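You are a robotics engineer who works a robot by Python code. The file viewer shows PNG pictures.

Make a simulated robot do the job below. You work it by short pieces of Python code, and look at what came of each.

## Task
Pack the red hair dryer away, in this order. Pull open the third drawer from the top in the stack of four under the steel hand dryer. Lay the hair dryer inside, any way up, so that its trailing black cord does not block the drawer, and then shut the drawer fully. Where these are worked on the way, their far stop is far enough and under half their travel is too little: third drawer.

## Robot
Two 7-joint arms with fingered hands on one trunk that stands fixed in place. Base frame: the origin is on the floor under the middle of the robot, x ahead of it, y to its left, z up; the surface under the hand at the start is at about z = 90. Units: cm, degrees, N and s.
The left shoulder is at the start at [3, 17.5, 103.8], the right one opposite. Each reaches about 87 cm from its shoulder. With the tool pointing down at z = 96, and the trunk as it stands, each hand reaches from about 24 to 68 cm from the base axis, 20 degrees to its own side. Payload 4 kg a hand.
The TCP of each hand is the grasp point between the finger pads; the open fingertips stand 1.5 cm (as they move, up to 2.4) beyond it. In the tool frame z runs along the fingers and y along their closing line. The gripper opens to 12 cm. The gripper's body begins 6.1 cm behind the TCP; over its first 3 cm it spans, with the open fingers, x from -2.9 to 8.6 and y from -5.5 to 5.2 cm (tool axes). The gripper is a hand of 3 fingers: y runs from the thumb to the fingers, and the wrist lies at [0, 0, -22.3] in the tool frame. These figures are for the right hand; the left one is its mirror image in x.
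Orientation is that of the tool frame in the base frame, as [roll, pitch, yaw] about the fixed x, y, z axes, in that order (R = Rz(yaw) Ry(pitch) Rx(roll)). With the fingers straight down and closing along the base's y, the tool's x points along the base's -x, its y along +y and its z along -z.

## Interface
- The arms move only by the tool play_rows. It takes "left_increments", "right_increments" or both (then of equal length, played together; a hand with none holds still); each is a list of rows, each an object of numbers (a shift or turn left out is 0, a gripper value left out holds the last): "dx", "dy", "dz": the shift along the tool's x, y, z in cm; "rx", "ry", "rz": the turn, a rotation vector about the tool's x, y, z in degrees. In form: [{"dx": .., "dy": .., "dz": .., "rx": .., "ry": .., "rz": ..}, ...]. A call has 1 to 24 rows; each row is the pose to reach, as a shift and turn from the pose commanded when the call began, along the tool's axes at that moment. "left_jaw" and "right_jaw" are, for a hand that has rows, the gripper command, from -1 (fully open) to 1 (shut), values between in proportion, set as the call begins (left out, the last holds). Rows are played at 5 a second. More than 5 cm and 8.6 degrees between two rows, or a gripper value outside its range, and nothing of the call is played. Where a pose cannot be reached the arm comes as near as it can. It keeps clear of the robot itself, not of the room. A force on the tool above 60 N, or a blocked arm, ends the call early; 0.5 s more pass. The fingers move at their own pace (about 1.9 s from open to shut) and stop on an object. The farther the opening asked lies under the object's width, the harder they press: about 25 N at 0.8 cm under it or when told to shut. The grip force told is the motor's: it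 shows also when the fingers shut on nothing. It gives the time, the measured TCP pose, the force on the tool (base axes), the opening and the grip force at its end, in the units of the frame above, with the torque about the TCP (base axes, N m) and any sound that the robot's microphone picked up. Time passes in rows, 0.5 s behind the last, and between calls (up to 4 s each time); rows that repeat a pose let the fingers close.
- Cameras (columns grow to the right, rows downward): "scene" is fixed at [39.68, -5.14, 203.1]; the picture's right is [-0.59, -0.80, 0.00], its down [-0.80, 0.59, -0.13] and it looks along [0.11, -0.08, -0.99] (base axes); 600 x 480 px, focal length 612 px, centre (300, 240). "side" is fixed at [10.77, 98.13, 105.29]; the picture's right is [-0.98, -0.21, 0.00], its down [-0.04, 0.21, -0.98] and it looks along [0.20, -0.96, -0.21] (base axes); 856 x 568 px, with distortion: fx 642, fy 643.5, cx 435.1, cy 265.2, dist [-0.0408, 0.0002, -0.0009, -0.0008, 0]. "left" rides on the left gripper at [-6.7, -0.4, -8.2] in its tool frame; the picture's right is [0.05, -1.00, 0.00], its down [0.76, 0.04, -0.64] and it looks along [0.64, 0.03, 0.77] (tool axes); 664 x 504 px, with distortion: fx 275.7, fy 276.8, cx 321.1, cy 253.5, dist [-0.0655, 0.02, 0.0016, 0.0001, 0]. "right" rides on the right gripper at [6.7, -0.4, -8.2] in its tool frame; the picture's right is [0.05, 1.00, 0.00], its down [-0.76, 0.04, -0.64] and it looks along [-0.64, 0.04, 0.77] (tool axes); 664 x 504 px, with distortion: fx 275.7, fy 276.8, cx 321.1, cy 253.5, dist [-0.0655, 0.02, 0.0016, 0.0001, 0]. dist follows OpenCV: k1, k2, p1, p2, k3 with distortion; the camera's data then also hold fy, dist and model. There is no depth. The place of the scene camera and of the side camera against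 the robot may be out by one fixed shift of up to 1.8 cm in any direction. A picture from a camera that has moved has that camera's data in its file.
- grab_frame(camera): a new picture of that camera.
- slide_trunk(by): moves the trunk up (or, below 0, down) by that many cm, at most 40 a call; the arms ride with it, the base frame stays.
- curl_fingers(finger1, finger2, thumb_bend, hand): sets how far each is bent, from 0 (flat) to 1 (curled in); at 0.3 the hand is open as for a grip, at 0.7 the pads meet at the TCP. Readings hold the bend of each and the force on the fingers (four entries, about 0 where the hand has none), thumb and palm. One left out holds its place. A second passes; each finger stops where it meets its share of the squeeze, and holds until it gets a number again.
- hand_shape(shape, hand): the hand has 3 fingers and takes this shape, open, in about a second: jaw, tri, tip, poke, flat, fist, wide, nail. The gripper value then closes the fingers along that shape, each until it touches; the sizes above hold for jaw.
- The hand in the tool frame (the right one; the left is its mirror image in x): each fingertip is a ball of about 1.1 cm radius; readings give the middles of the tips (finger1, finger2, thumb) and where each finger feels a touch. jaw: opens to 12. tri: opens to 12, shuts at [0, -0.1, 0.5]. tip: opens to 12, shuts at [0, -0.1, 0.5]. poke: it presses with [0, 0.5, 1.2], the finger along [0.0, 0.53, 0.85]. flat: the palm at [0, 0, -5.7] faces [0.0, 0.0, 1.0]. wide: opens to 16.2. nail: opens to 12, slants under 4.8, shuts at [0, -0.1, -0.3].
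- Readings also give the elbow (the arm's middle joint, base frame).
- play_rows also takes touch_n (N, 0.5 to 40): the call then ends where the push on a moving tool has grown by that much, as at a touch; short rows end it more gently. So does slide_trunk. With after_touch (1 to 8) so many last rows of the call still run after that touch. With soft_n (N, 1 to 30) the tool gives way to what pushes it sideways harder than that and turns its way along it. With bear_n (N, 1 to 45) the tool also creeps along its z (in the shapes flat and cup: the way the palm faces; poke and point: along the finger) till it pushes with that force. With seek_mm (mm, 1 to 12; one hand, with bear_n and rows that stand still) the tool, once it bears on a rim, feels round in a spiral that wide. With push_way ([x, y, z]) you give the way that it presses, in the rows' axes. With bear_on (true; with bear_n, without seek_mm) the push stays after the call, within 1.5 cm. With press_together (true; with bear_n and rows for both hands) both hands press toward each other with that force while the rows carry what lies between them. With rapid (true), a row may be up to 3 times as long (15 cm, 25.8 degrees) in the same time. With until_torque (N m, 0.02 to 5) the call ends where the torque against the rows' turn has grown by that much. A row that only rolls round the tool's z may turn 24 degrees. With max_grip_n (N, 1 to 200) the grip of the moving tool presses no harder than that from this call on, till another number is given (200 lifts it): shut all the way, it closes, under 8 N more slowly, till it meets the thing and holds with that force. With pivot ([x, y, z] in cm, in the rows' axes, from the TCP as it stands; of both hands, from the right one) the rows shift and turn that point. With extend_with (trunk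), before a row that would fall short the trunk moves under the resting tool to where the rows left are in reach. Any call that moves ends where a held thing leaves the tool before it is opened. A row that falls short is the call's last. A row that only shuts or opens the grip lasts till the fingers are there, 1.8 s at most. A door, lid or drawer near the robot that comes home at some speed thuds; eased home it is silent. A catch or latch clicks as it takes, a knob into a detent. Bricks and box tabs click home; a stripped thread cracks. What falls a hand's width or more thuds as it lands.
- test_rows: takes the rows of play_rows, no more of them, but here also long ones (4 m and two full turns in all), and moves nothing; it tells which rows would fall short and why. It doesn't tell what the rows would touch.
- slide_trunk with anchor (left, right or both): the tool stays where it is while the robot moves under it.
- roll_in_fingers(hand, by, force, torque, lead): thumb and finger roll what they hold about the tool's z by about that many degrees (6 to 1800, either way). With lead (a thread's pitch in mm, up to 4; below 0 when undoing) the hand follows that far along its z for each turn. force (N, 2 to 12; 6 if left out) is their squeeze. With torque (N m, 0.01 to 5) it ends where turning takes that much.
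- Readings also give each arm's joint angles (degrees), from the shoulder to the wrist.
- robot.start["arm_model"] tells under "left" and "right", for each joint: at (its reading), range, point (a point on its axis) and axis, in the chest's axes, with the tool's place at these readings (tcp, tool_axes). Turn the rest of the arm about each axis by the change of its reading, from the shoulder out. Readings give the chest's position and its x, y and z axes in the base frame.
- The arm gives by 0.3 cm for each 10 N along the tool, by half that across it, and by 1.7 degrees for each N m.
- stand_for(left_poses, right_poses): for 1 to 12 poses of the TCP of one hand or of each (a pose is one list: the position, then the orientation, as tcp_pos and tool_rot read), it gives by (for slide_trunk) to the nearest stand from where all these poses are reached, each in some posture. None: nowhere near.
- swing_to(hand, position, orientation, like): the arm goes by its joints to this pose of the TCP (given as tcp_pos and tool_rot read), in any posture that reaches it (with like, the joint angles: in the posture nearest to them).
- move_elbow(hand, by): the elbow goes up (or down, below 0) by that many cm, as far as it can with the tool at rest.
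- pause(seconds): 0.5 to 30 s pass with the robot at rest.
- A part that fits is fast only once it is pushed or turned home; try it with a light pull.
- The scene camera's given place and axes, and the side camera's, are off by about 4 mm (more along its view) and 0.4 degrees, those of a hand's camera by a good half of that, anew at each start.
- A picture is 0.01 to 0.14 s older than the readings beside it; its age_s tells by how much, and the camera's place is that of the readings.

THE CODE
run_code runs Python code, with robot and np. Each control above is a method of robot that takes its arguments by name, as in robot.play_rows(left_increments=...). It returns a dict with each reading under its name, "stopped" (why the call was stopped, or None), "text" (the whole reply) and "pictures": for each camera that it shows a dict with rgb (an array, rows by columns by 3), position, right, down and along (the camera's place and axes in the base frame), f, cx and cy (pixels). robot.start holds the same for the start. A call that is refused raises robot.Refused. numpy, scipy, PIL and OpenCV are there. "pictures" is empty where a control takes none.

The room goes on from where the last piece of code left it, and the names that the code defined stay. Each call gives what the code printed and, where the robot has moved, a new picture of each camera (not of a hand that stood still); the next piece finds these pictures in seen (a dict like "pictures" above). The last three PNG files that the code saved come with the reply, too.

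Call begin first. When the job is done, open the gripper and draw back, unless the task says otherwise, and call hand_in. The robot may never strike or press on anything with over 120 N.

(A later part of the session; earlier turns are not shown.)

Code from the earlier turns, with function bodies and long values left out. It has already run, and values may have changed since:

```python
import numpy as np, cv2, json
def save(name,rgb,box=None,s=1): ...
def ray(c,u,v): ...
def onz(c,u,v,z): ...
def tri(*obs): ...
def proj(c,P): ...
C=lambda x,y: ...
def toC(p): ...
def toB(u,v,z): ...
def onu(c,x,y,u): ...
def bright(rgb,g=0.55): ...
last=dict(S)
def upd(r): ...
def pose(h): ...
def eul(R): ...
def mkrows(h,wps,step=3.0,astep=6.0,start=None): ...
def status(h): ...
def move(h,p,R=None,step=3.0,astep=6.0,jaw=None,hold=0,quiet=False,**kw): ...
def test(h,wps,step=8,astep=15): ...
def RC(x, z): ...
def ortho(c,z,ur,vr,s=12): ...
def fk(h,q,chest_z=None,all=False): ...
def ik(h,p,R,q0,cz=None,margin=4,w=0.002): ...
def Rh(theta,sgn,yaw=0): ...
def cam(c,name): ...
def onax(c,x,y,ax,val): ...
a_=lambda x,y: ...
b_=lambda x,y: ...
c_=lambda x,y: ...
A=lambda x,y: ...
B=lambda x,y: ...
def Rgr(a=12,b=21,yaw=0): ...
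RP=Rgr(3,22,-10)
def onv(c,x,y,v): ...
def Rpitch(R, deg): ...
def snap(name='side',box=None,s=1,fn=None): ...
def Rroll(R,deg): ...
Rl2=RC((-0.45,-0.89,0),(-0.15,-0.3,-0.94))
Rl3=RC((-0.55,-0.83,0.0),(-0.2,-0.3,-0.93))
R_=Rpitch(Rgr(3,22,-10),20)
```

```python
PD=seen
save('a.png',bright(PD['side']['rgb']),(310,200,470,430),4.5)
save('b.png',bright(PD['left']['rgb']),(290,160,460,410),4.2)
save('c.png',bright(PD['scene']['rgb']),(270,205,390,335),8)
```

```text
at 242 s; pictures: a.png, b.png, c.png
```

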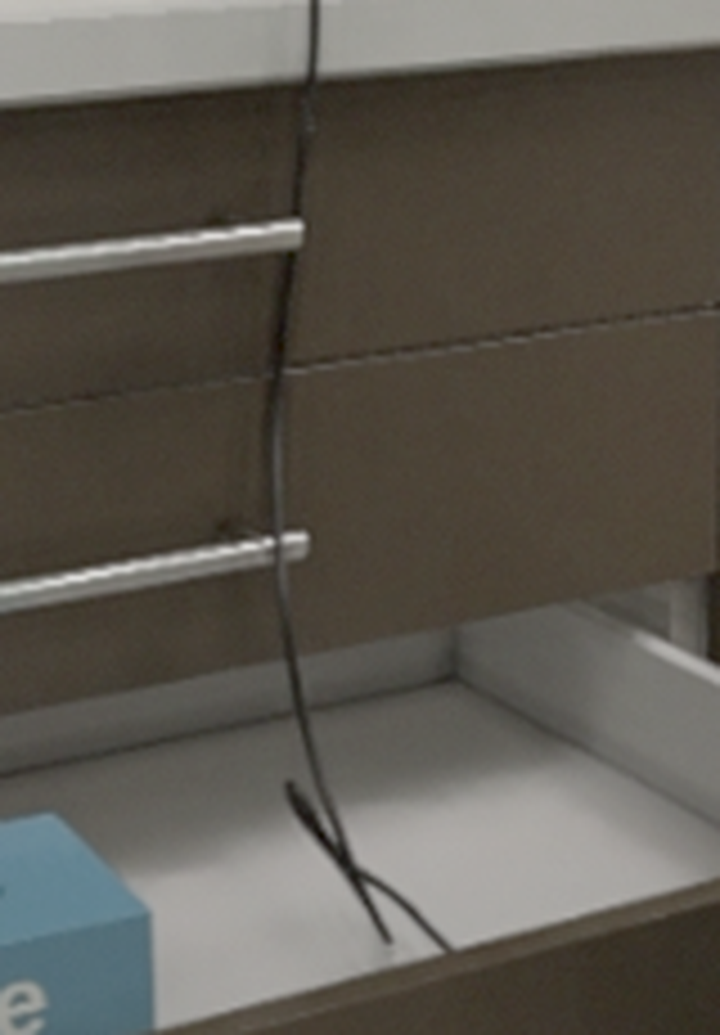

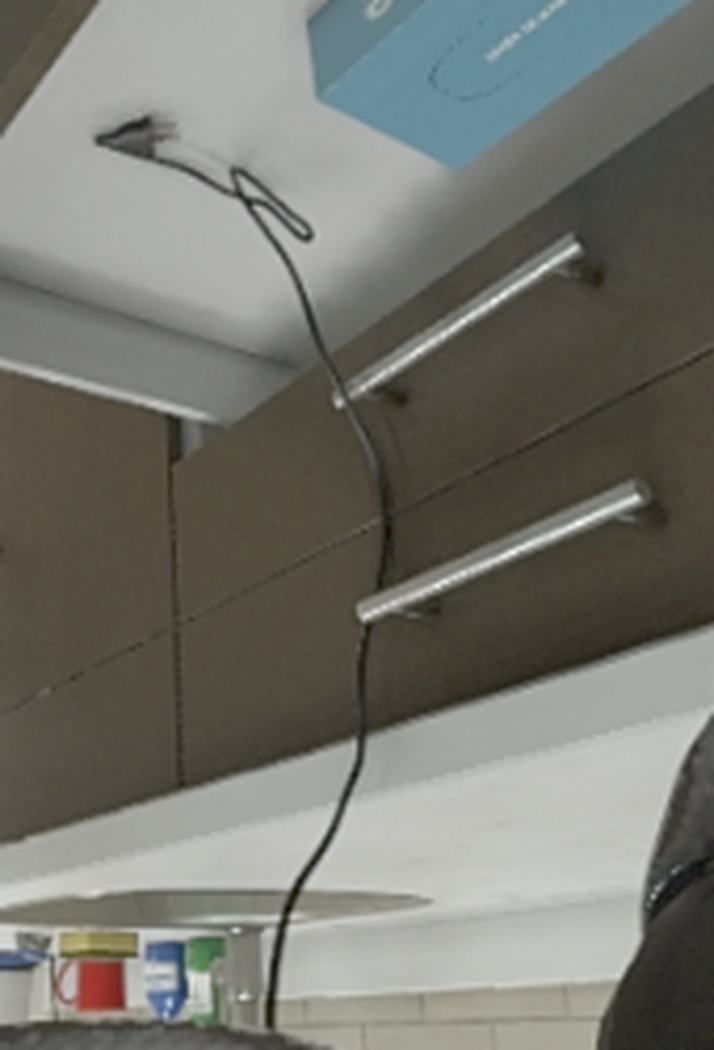

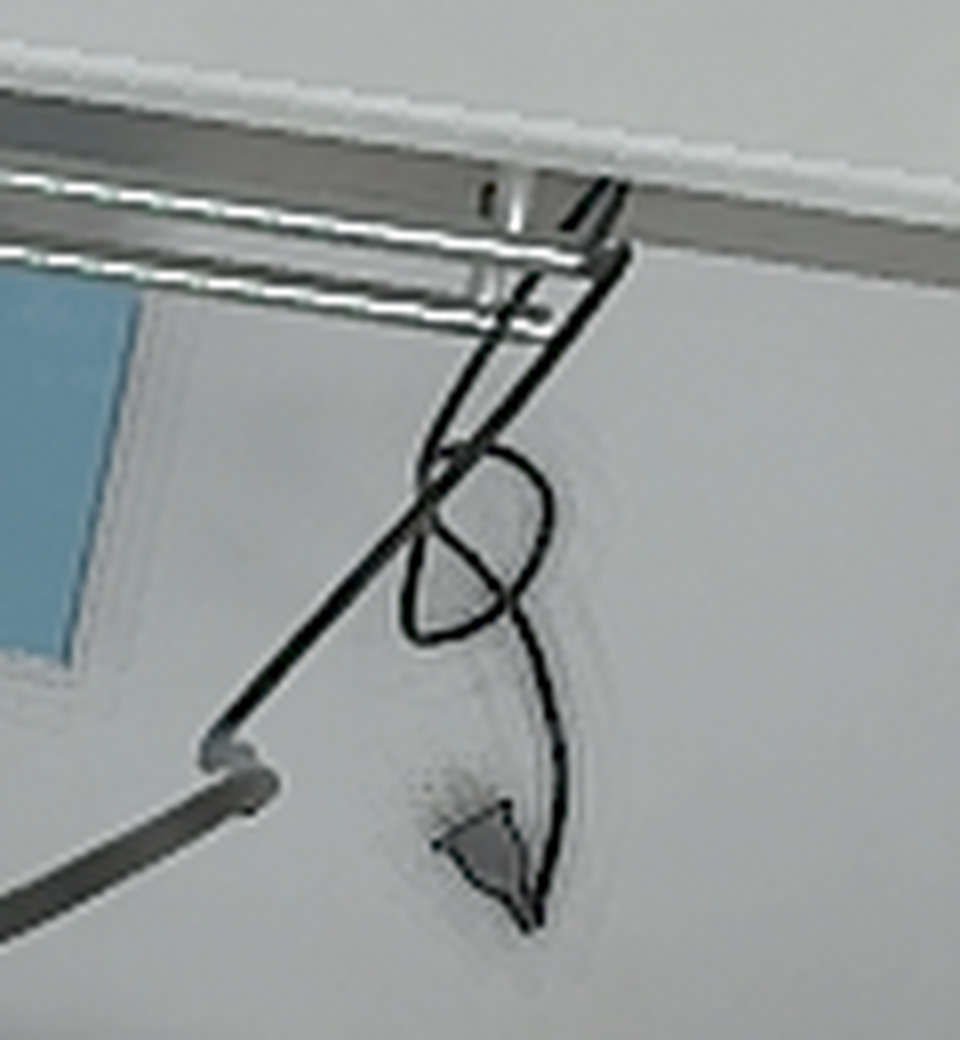

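```python
R_=Rpitch(Rgr(3,22,-10),35)
test('right',[(toB(30,-10,170),R_),(toB(30,-12,186),Rpitch(RP,55))],step=3,astep=8)
r=move('right',toB(30,-10,170),R_,step=1.0,astep=1.5)
snap('side',(310,200,500,430),4,'a.png');
```

```text
16 right hand would fall short: row 8, 9, 10, 11, 12, 13, 14, 15, 16 (row 8: the arm would meet the robot's body; short by 1.4 cm and 1.0 degrees; another posture of the arm reaches the last pose; with extend_with the robot looks for a place from which the rows are in reach)
right fingertips at the last pose, as now bent (base frame): [[24.5, 1.5, 184.2], [25.2, 1.8, 187.1], [26.4, -6.4, 186.1]]
right C [ 30.82  -2.95 169.48] rot [-174.5, 52.6, -163.9] F(uvz) [ 0.71 -0.99 -3.6 ] M [0.15, 0.0, 0.03] w 5.92 g 25.0 elbowC [ 28.94 -42.68 170.59] q [-63.6, 1.3, 9.3, 90.9, -52.3, 80.2, -34.4] stop None
at 247 s; pictures: scene, right, side, a.png
```

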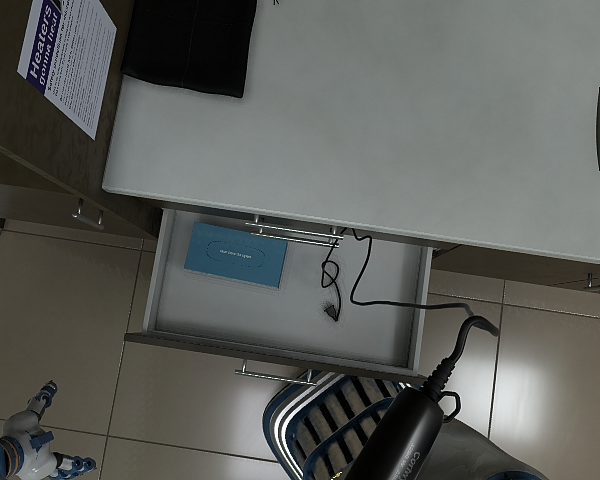

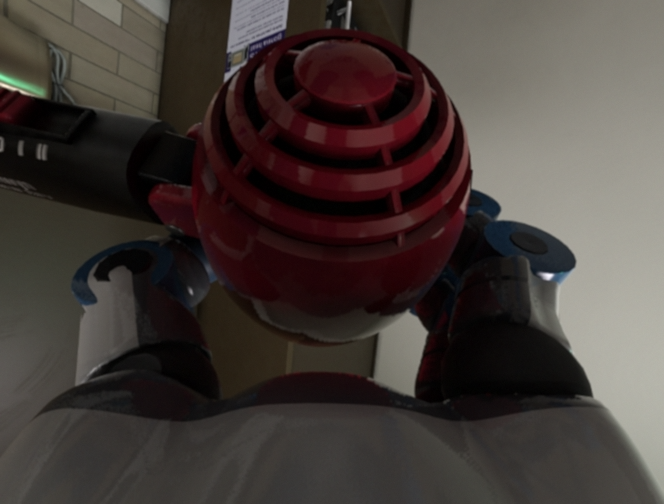

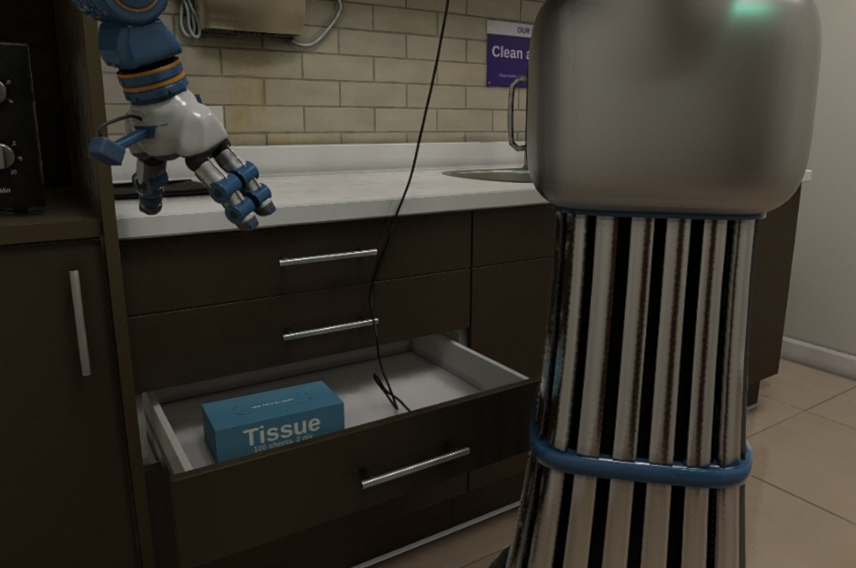

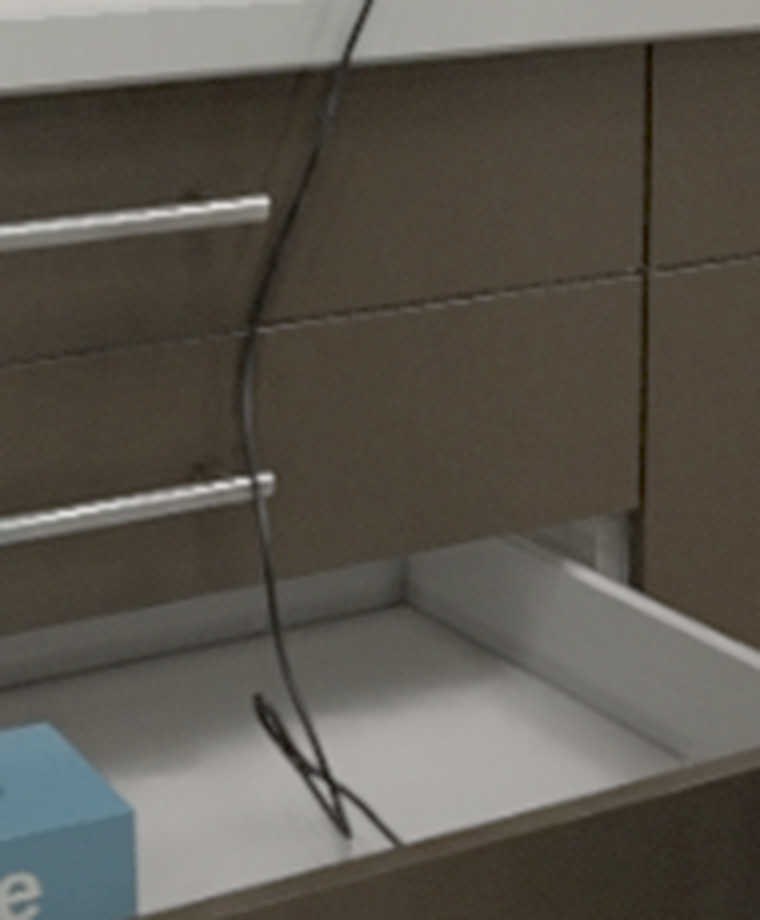

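```python
R_=Rpitch(Rgr(3,22,-25),62)
test('right',[(toB(28,6,190),R_)],step=3,astep=8)
r=move('right',toB(28,6,190),R_,step=1.0,astep=1.5)
r=upd(robot.pause(seconds=2))
```

```text
8 every row is in reach
right fingertips at the last pose, as now bent (base frame): [[39.9, 12.7, 188.3], [40.2, 12.9, 191.2], [39.5, 4.7, 190.2]]
right C [ 27.85   5.9  189.86] rot [-151.8, 83.8, -155.4] F(uvz) [ 0.92 -0.21 -2.6 ] M [0.2, -0.04, 0.0] w 5.94 g 24.9 elbowC [ 36.24 -28.4  169.74] q [-69.6, 29.4, 6.4, 40.2, -85.9, 81.6, -44.5] stop None
at 257 s; pictures: scene, right, side
```

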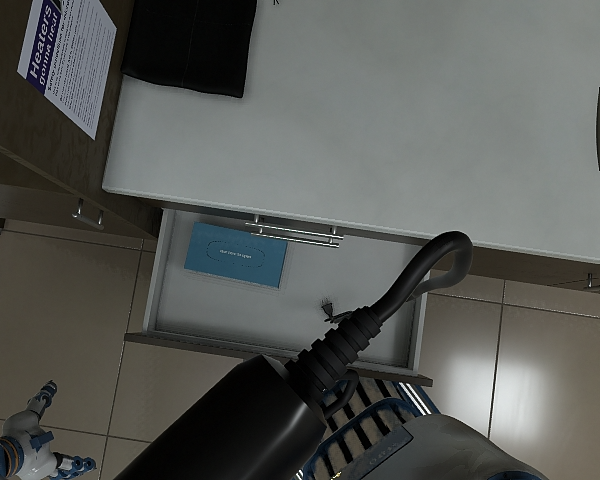

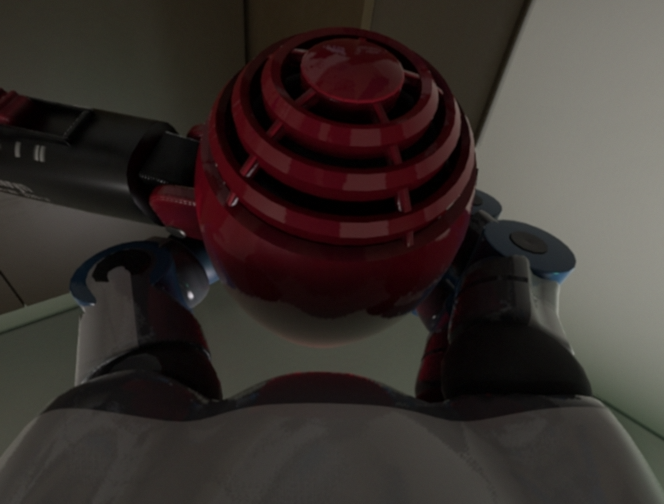

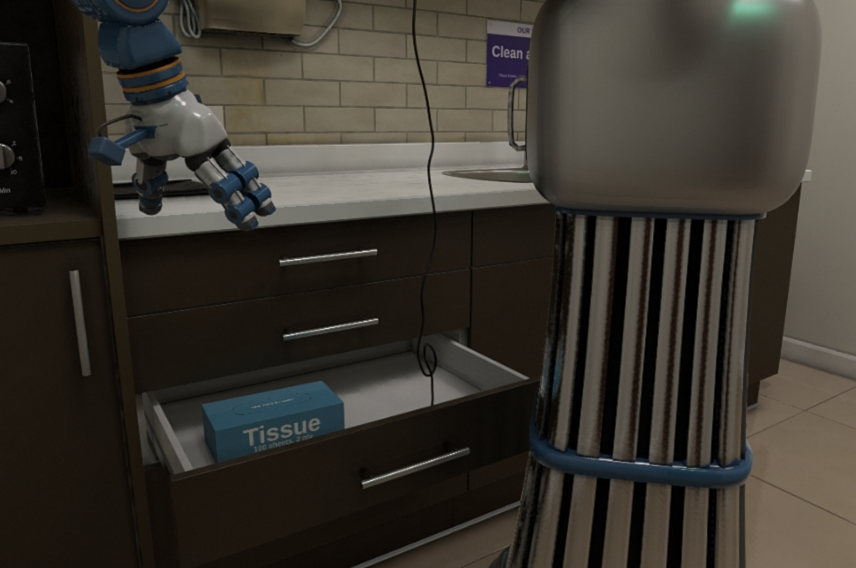

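```python
zt=np.array([-0.45,-0.85,-0.25])
for sx in (1,-1):
    q=last['left_joint angles']
    Ra=RC((0,0,sx),zt)
    Rb=RC((0,0.6*sx,sx),(-0.2,-0.6,-0.8)) if False else None
    out=[]
    for p,z_,cz in [((18,0,104),zt,137),((12,-13,100),zt,137),((15,8,90),(-0.35,-0.75,-0.55),125),((17,20,70),(-0.2,-0.5,-0.85),112),((17,22,54),(-0.15,-0.3,-0.95),107)]:
        z_=np.array(z_); R=RC(sx*np.array([-0.2,-0.4,1.0]) if z_[2]>-0.7 else sx*np.array([-0.1,-1,0.4]),z_)
        q,e=ik('left',toB(*p),R,q,cz=cz); _,_,pts=fk('left',q,cz,all=True)
        print(sx,p,round(e,1),q.round(0),'elbow',toC(pts[3]),'wrist',toC(pts[5]))
print(last['left_joint angles'])
```

```text
1 (18, 0, 104) 0.0 [   1.   81.  -16.   82. -115.  -78.  -74.] elbow [ 37.65  11.49 138.03] wrist [ 28.08  19.04 109.6 ]
1 (12, -13, 100) 0.0 [  -7.   91.   -7.   83. -105.  -65.  -78.] elbow [ 32.9    6.16 134.58] wrist [ 22.08   6.04 105.6 ]
1 (15, 8, 90) 0.0 [  -4.   83.  -26.   65. -120.  -75.  -59.] elbow [ 35.57   9.48 125.99] wrist [ 22.84  24.8  102.32]
1 (17, 20, 70) 0.0 [   2.   96.  -37.   34. -131.  -73.  -63.] elbow [ 37.09  10.05 105.24] wrist [21.43 31.06 88.81]
1 (17, 22, 54) 1.4 [   9.  111.  -33.   13. -146.  -62.  -52.] elbow [39.83  7.76 90.7 ] wrist [21.33 27.44 75.63]
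-1 (18, 0, 104) 0.0 [  -7.   84.  -28.   82. -104.  -87.  103.] elbow [ 34.53   8.34 137.9 ] wrist [ 28.08  19.04 109.6 ]
-1 (12, -13, 100) 0.0 [-16.  93. -18.  83. -93. -75. 100.] elbow [ 30.4    2.25 135.15] wrist [ 22.08   6.04 105.6 ]
-1 (15, 8, 90) 0.0 [ -10.   87.  -37.   65. -109.  -82.  118.] elbow [ 33.55   7.15 125.36] wrist [ 22.84  24.8  102.32]
-1 (17, 20, 70) 0.0 [  -1.   98.  -48.   34. -119.  -76.  115.] elbow [ 36.32   9.14 104.75] wrist [21.43 31.06 88.81]
-1 (17, 22, 54) 1.4 [   8.  112.  -42.   13. -137.  -63.  127.] elbow [39.83  7.76 90.71] wrist [21.33 27.44 75.63]
[13.2, 81.0, -47.3, 59.0, -127.0, -63.2, -68.8]
at 257 s; pictures: none, as the robot has not moved
```

```python
Ra=RC((0,0,1),zt)
test('left',[(toB(21,3,104),Ra)],step=4,astep=10)
r=move('left',toB(21,3,104),Ra,step=2,astep=4)
r=upd(robot.pause(seconds=1))
```

```text
10 every row is in reach
left fingertips at the last pose, as now bent (base frame): [[35.6, 4.0, 102.3], [35.3, 3.1, 105.2], [49.2, -0.4, 103.8]]
left C [ 20.75   2.95 103.92] rot [-179.8, -75.3, -106.9] F(uvz) [0.42 0.43 0.1 ] M [0.02, 0.02, 0.0] w 11.87 g 0.1 elbowC [ 38.93  12.69 138.12] q [4.1, 81.7, -19.2, 79.8, -116.6, -81.5, -74.3] stop None
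at 263 s; pictures: scene, left, side
```

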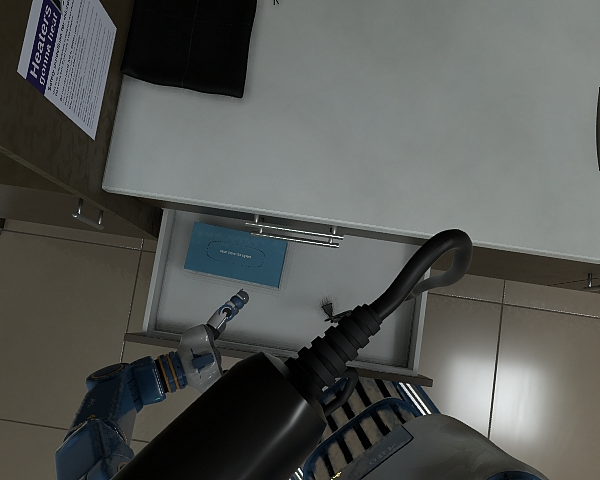

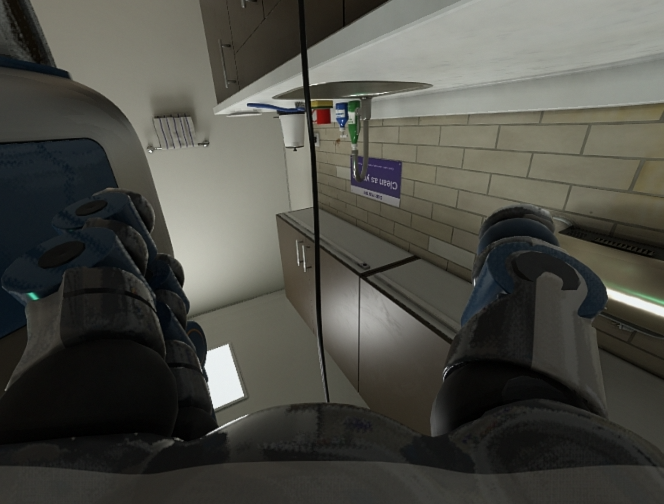

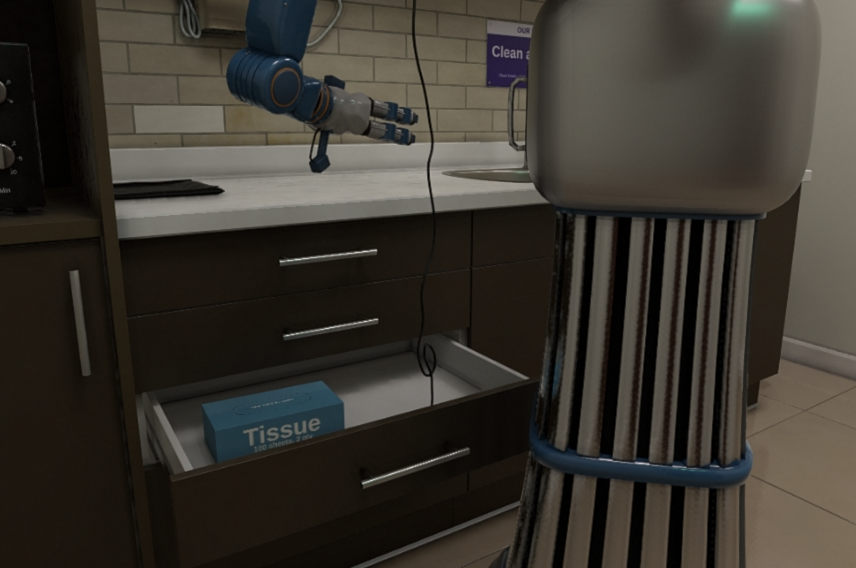

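```python
PE=seen
def curve(c1,pts1,c2,poly2):
    poly=np.array(poly2,float); t=np.linspace(0,len(poly)-1,200)
    dense=np.stack([np.interp(t,range(len(poly)),poly[:,i]) for i in (0,1)],1)
    out=[]
    for p in pts1:
        best=min((tri((c1,*p),(c2,*q)) for q in dense),key=lambda a:a[1][0])
        out.append(toC(best[0])); print(p,toC(best[0]),best[1])
    return np.array(out)
cv_=curve(cam(PE['side'],'side'),[(435,215),(429,176),(433,145),(429,110),(420,70),(414,30)],PE['left'],[(301,0),(304,50),(307,100),(313,150),(316,210),(318,270),(319,320),(328,400)])
```

```text
(435, 215) [ 11.98 -15.61  88.64] [0.65, 0.65]
(429, 176) [ 13.38 -13.11  95.32] [0.03, 0.03]
(433, 145) [ 12.49 -14.55 100.75] [0.03, 0.03]
(429, 110) [ 13.07 -13.34 106.78] [0.01, 0.01]
(420, 70) [ 14.61 -10.56 113.28] [0.0, 0.0]
(414, 30) [ 15.66  -8.74 119.47] [0.04, 0.04]
at 263 s; pictures: none, as the robot has not moved
```

```python
tgt=toB(12.6,-14.4,101)+1.6*Ra[:,2]
r=move('left',tgt-9*Ra[:,2],Ra,step=1.5)
r=move('left',tgt,Ra,step=1.0,hold=2)
```

```text
left C [ 16.11  -7.99 102.86] rot [179.5, -75.8, -106.3] F(uvz) [ 0.57 -0.99 -0.6 ] M [0.02, 0.04, 0.01] w 11.87 g 0.0 elbowC [ 34.82   8.54 137.74] q [-4.2, 84.8, -12.3, 88.2, -107.2, -70.5, -79.5] stop None
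left C [ 11.86 -15.82 100.52] rot [-179.9, -75.3, -106.7] F(uvz) [0.35 0.21 0.3 ] M [0.01, -0.02, 0.03] w 11.87 g 0.0 elbowC [ 32.01   5.35 135.14] q [-9.7, 91.6, -6.0, 85.1, -100.7, -62.7, -80.8] stop None
at 267 s; pictures: scene, left, side
```

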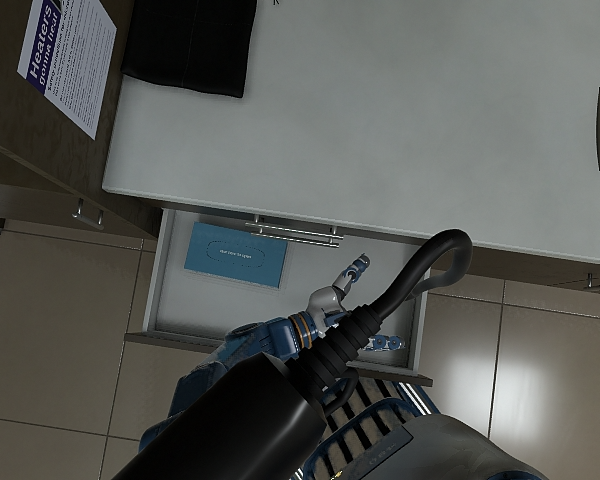

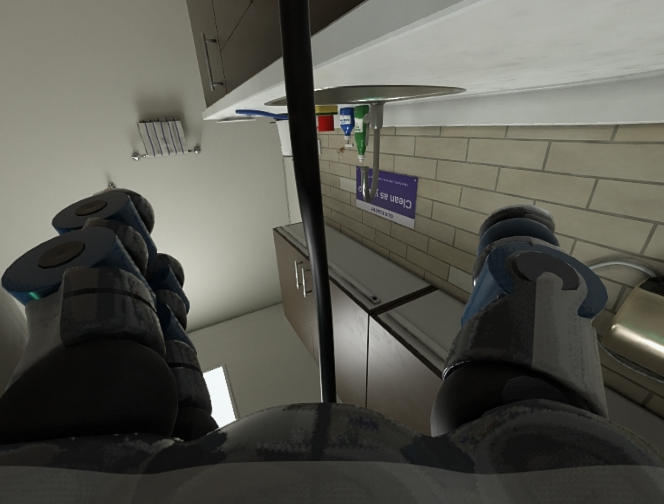

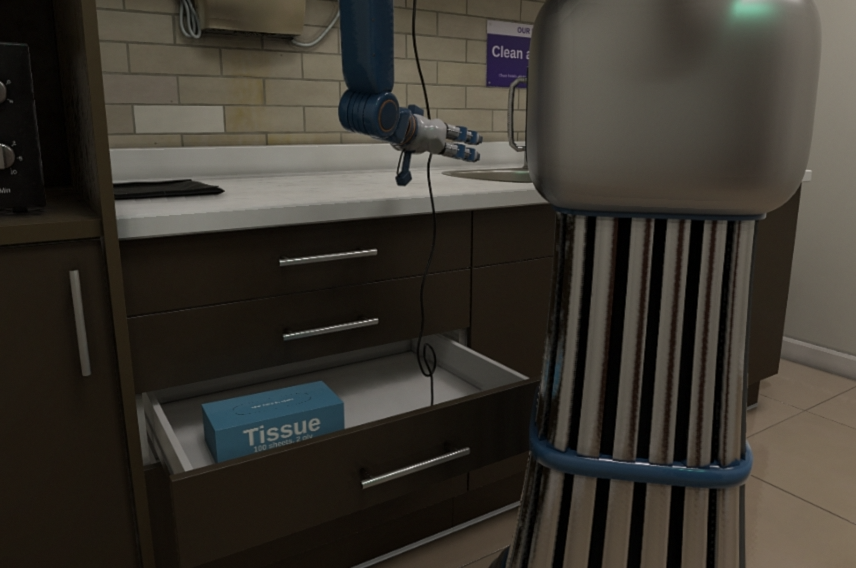

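```python
r=move('left',tgt-1.0*Ra[:,2],Ra,step=0.5,hold=1)
r=upd(robot.play_rows(left_increments=[{}]*11,left_jaw=1)); status('left'); print(last['left_finger forces'],last['left_fingertips'],last.get('left_touch'))
```

```text
left C [ 12.34 -14.98 100.7 ] rot [-179.9, -75.3, -107.2] F(uvz) [-0.5   0.07  0.8 ] M [-0.01, -0.02, 0.02] w 11.87 g 0.0 elbowC [ 32.41   5.26 135.94] q [-9.3, 90.8, -6.7, 85.3, -101.8, -63.6, -80.1] stop None
left C [ 12.34 -14.99 100.7 ] rot [180.0, -75.3, -107.1] F(uvz) [-0.85 -0.    0.1 ] M [0.01, 0.0, 0.01] w 0.03 g 25.2 elbowC [ 32.41   5.26 135.94] q [-9.3, 90.8, -6.7, 85.3, -101.8, -63.6, -80.2] stop None
[0.1, 0.0, 0.0, 0.0, 0.0, 0.1] [[-1.63, 0.49, 0.52], [1.7, 0.41, 0.5], [-0.04, -0.21, 0.08]] [[-1.58, 3.87, 0.77], [1.5, 3.91, 0.75], None]
at 275 s; pictures: scene, left, side
```

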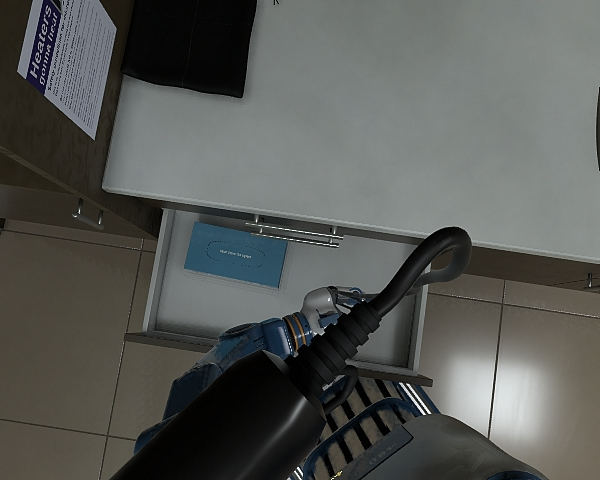

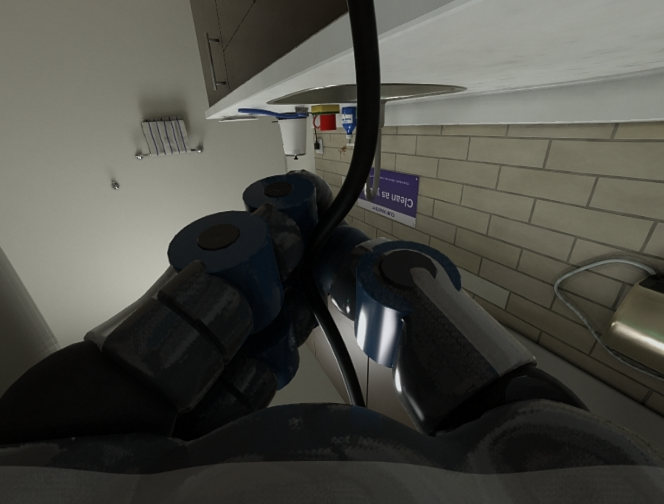

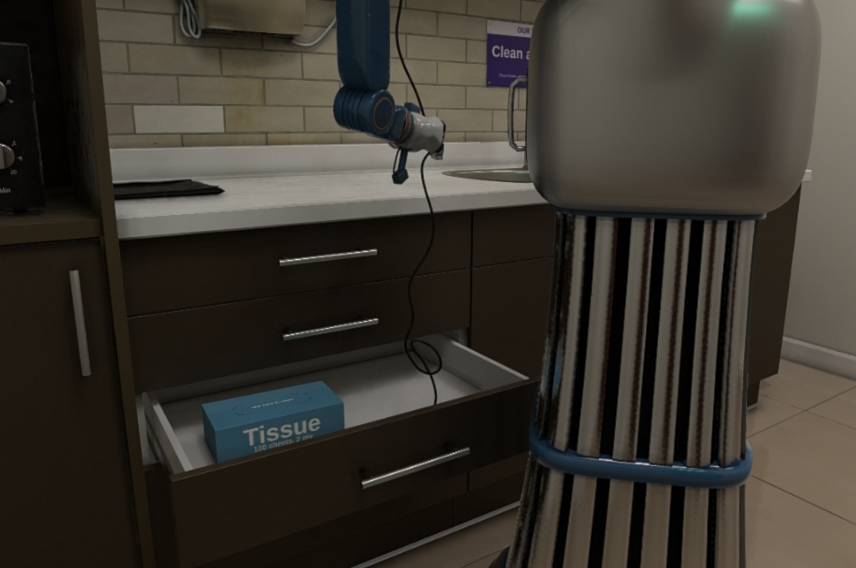

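```python
R_=Rpitch(Rgr(3,22,-30),25)
test('right',[(toB(25,8,170),R_)],step=3,astep=8)
r=move('right',toB(25,8,170),R_,step=1.0,astep=1.8)
Rb=RC((-0.2,-0.4,1.0),(-0.35,-0.8,-0.45))
r=move('left',toB(17,10,94),Rb,step=1.2,astep=2)
```

```text
7 every row is in reach
right fingertips at the last pose, as now bent (base frame): [[42.7, 12.4, 168.5], [44.7, 12.1, 170.7], [42.4, 4.2, 170.2]]
right C [ 25.26   8.16 170.  ] rot [-175.3, 46.6, 175.0] F(uvz) [-0.85  0.42 -3.3 ] M [0.05, -0.07, -0.01] w 5.93 g 24.8 elbowC [ 32.75 -26.36 169.31] q [-57.3, 30.3, 8.0, 52.3, -58.0, 95.3, -34.7] stop None
left C [17.07 10.24 94.  ] rot [178.6, -62.9, -109.4] F(uvz) [ 0.14 -0.28  0.  ] M [0.0, 0.02, 0.01] w 0.03 g 24.5 elbowC [ 39.85   9.69 123.55] q [10.4, 106.7, -27.1, 26.1, -120.5, -88.9, -51.1] stop None
at 285 s; pictures: scene, right, left, side
```

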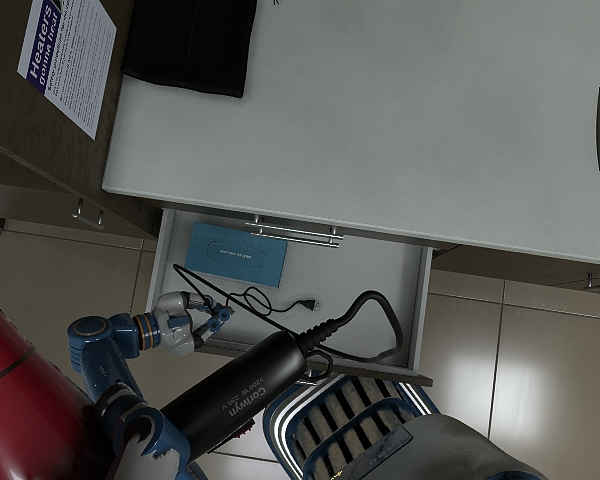

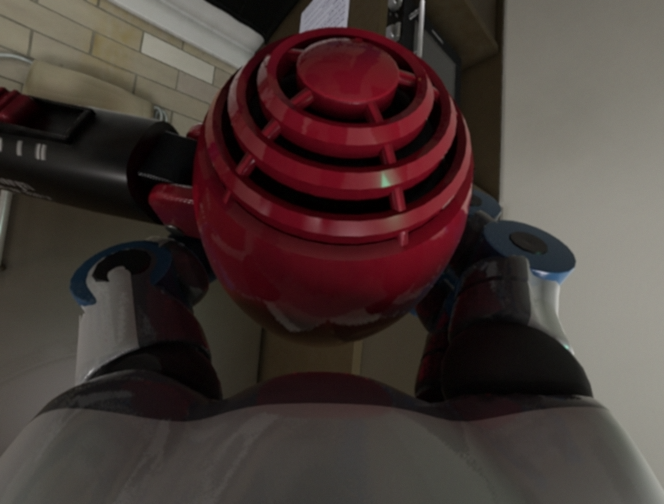

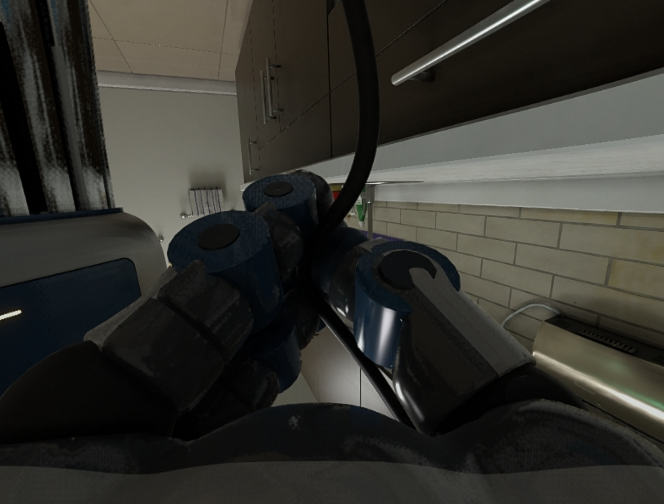

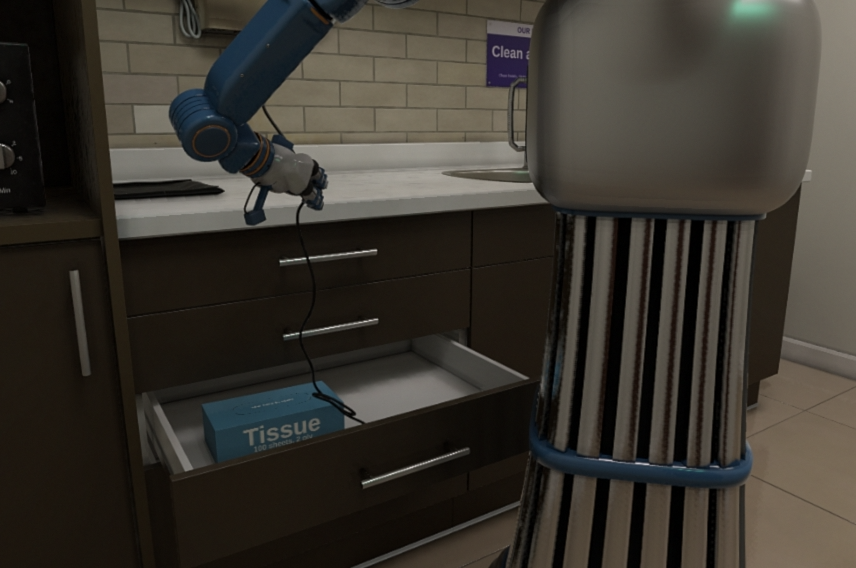

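```python
r=upd(robot.slide_trunk(by=8)); status('left'); status('right')
Rb2=RC((-0.2,-0.4,1.0),(-0.35,-0.85,-0.35))
test('left',[(toB(14,-8,110),Rb2),(toB(11,-22,110),Rb2)],step=4,astep=10)
r=move('left',toB(14,-6,110),Rb2,step=1.0,astep=2)
r=move('left',toB(11,-21,110),Rb2,step=0.8,astep=2)
r=upd(robot.pause(seconds=2))
```

```text
left C [ 16.99  10.3  101.86] rot [178.6, -62.9, -109.4] F(uvz) [ 1.41  0.71 -0.6 ] M [0.0, -0.02, -0.01] w 0.03 g 24.8 elbowC [ 40.35   9.32 131.19] q [10.7, 107.2, -27.5, 25.1, -120.1, -89.1, -50.8] stop None
right C [ 25.12   8.21 178.  ] rot [-175.3, 46.7, 175.1] F(uvz) [-0.71  0.99 -3.5 ] M [0.08, -0.06, 0.0] w 5.93 g 25.0 elbowC [ 32.56 -26.29 176.92] q [-56.5, 30.1, 9.2, 52.7, -58.6, 95.4, -34.4] stop None
10 every row is in reach
left fingertips at the last pose, as now bent (base frame): [[31.4, -22.7, 108.5], [31.3, -23.9, 111.7], [31.9, -23.1, 110.1]]
left C [ 14.02  -6.09 110.09] rot [175.6, -68.9, -107.5] F(uvz) [ 0.14 -0.42 -0.8 ] M [0.02, 0.03, 0.01] w 0.03 g 25.4 elbowC [ 32.79   6.7  146.47] q [-9.5, 86.1, -17.1, 79.2, -111.0, -71.7, -69.6] stop None
left C [ 10.88 -21.03 110.15] rot [175.6, -69.0, -107.4] F(uvz) [ 0.   -0.14 -1.8 ] M [0.0, -0.02, -0.01] w 0.03 g 25.2 elbowC [ 29.57   0.77 147.29] q [-19.8, 88.5, -5.8, 88.9, -98.6, -56.8, -76.5] stop None
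at 298 s; pictures: scene, right, left, side
```

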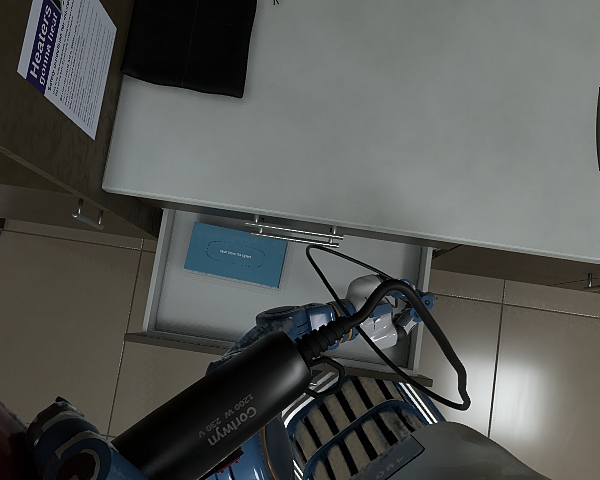

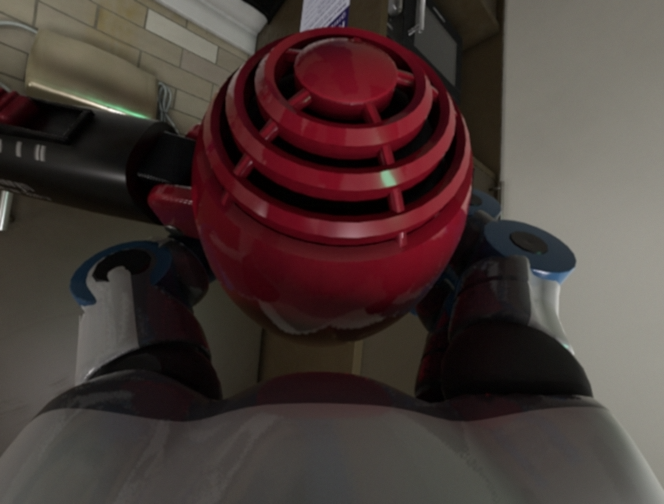

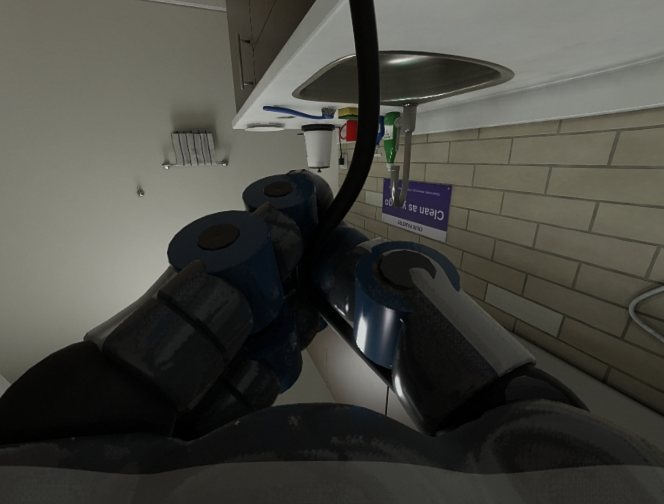

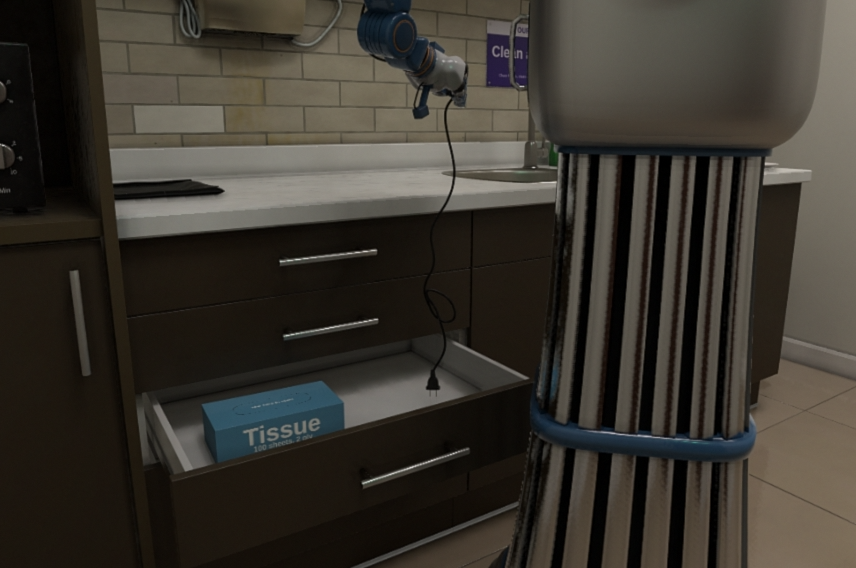

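```python
r=move('left',toB(9,-24,109),Rb2,step=0.6,astep=2)
r=upd(robot.slide_trunk(by=-8)); status('left')
r=move('left',toB(13,-10,95),Rb,step=0.9,astep=2)
r=upd(robot.slide_trunk(by=-7)); status('left')
r=move('left',toB(17,4,85),Rb,step=0.9,astep=2)
print(last['chest position'])
```

```text
left C [  9.07 -23.85 108.99] rot [175.1, -69.5, -107.0] F(uvz) [0.21 1.2  0.  ] M [0.01, -0.01, -0.01] w 0.03 g 25.1 elbowC [ 28.84  -1.27 145.25] q [-22.0, 92.7, -3.7, 83.6, -97.2, -55.3, -74.5] stop None
left C [  8.98 -23.97 101.08] rot [175.1, -69.5, -106.9] F(uvz) [0.57 0.   0.3 ] M [-0.01, 0.0, 0.0] w 0.03 g 24.8 elbowC [ 28.79  -1.53 137.21] q [-22.4, 92.6, -4.1, 83.8, -96.7, -55.7, -74.6] stop None
left C [13.06 -9.93 94.85] rot [177.3, -62.3, -108.7] F(uvz) [-0.99 -0.15 -0.4 ] M [0.01, 0.01, 0.0] w 0.03 g 24.7 elbowC [ 31.26   3.58 133.85] q [-12.4, 95.3, -16.6, 74.0, -106.7, -62.9, -71.2] stop None
left C [12.99 -9.79 88.01] rot [177.3, -62.3, -108.7] F(uvz) [ 0.15 -0.99 -0.4 ] M [-0.01, 0.03, 0.01] w 0.03 g 25.4 elbowC [ 31.46   3.74 127.03] q [-12.5, 95.1, -16.5, 74.3, -106.8, -62.7, -71.2] stop None
left C [17.05  3.72 84.8 ] rot [177.8, -62.9, -108.2] F(uvz) [0.85 0.29 0.  ] M [0.01, 0.02, 0.01] w 0.03 g 24.9 elbowC [ 36.59   8.37 120.12] q [2.5, 102.3, -25.8, 49.1, -115.4, -78.4, -62.9] stop None
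[0.13, 0.03, 130.79]
at 315 s; pictures: scene, right, left, side
```

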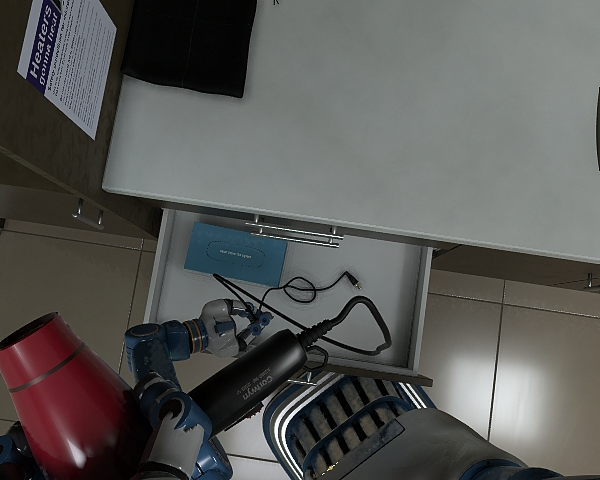

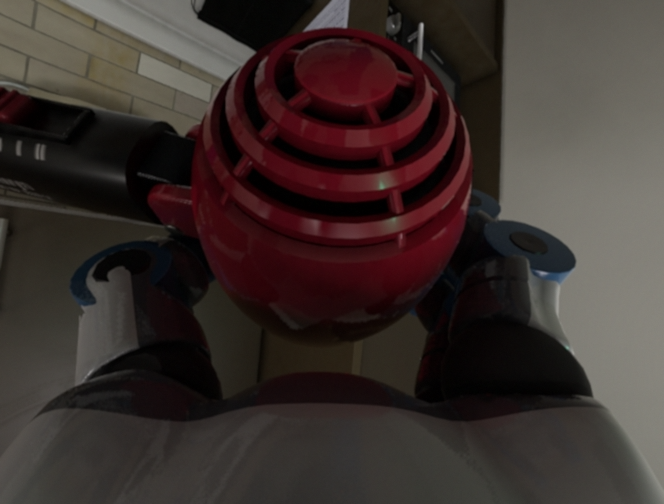

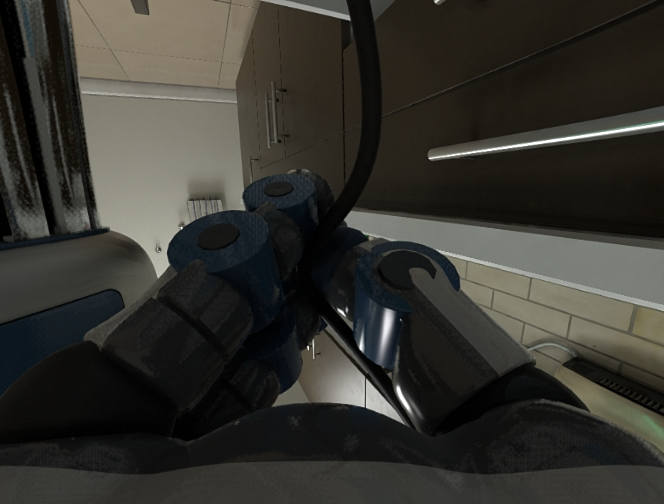

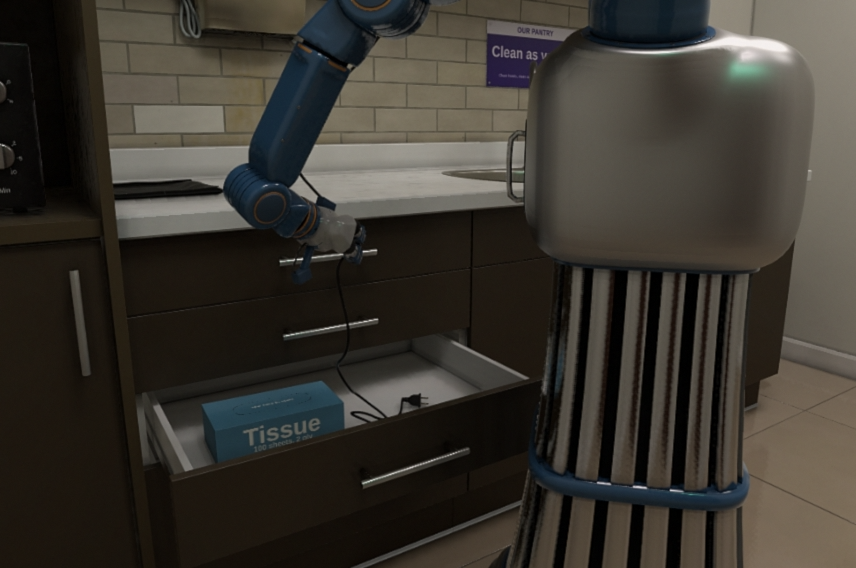

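```python
Rc_=RC((-0.2,-0.7,0.8),(-0.15,-0.65,-0.75))
r=move('left',toB(20,7,81),Rc_,step=0.8,astep=2)
r=upd(robot.slide_trunk(by=-12)); status('left'); status('right')
```

```text
left C [19.96  7.06 81.01] rot [178.4, -41.8, -119.0] F(uvz) [-0.71  0.14 -0.1 ] M [0.02, 0.05, -0.02] w 0.03 g 24.5 elbowC [ 34.34   6.63 122.32] q [-4.9, 101.0, -34.6, 53.3, -121.2, -66.8, -65.3] stop None
left C [19.87  7.02 68.93] rot [178.4, -41.8, -119.0] F(uvz) [-0.42 -0.43  0.  ] M [0.0, -0.03, -0.02] w 0.03 g 25.2 elbowC [ 34.33   6.61 110.44] q [-5.0, 101.1, -34.8, 53.3, -120.9, -66.9, -65.4] stop None
right C [ 25.17   8.1  151.07] rot [-175.4, 46.6, 175.0] F(uvz) [-0.28  0.28 -4.  ] M [0.16, -0.09, 0.04] w 5.93 g 24.4 elbowC [ 32.47 -26.2  149.9 ] q [-56.5, 30.2, 9.3, 52.5, -58.7, 95.5, -34.4] stop None
at 319 s; pictures: scene, right, left, side
```

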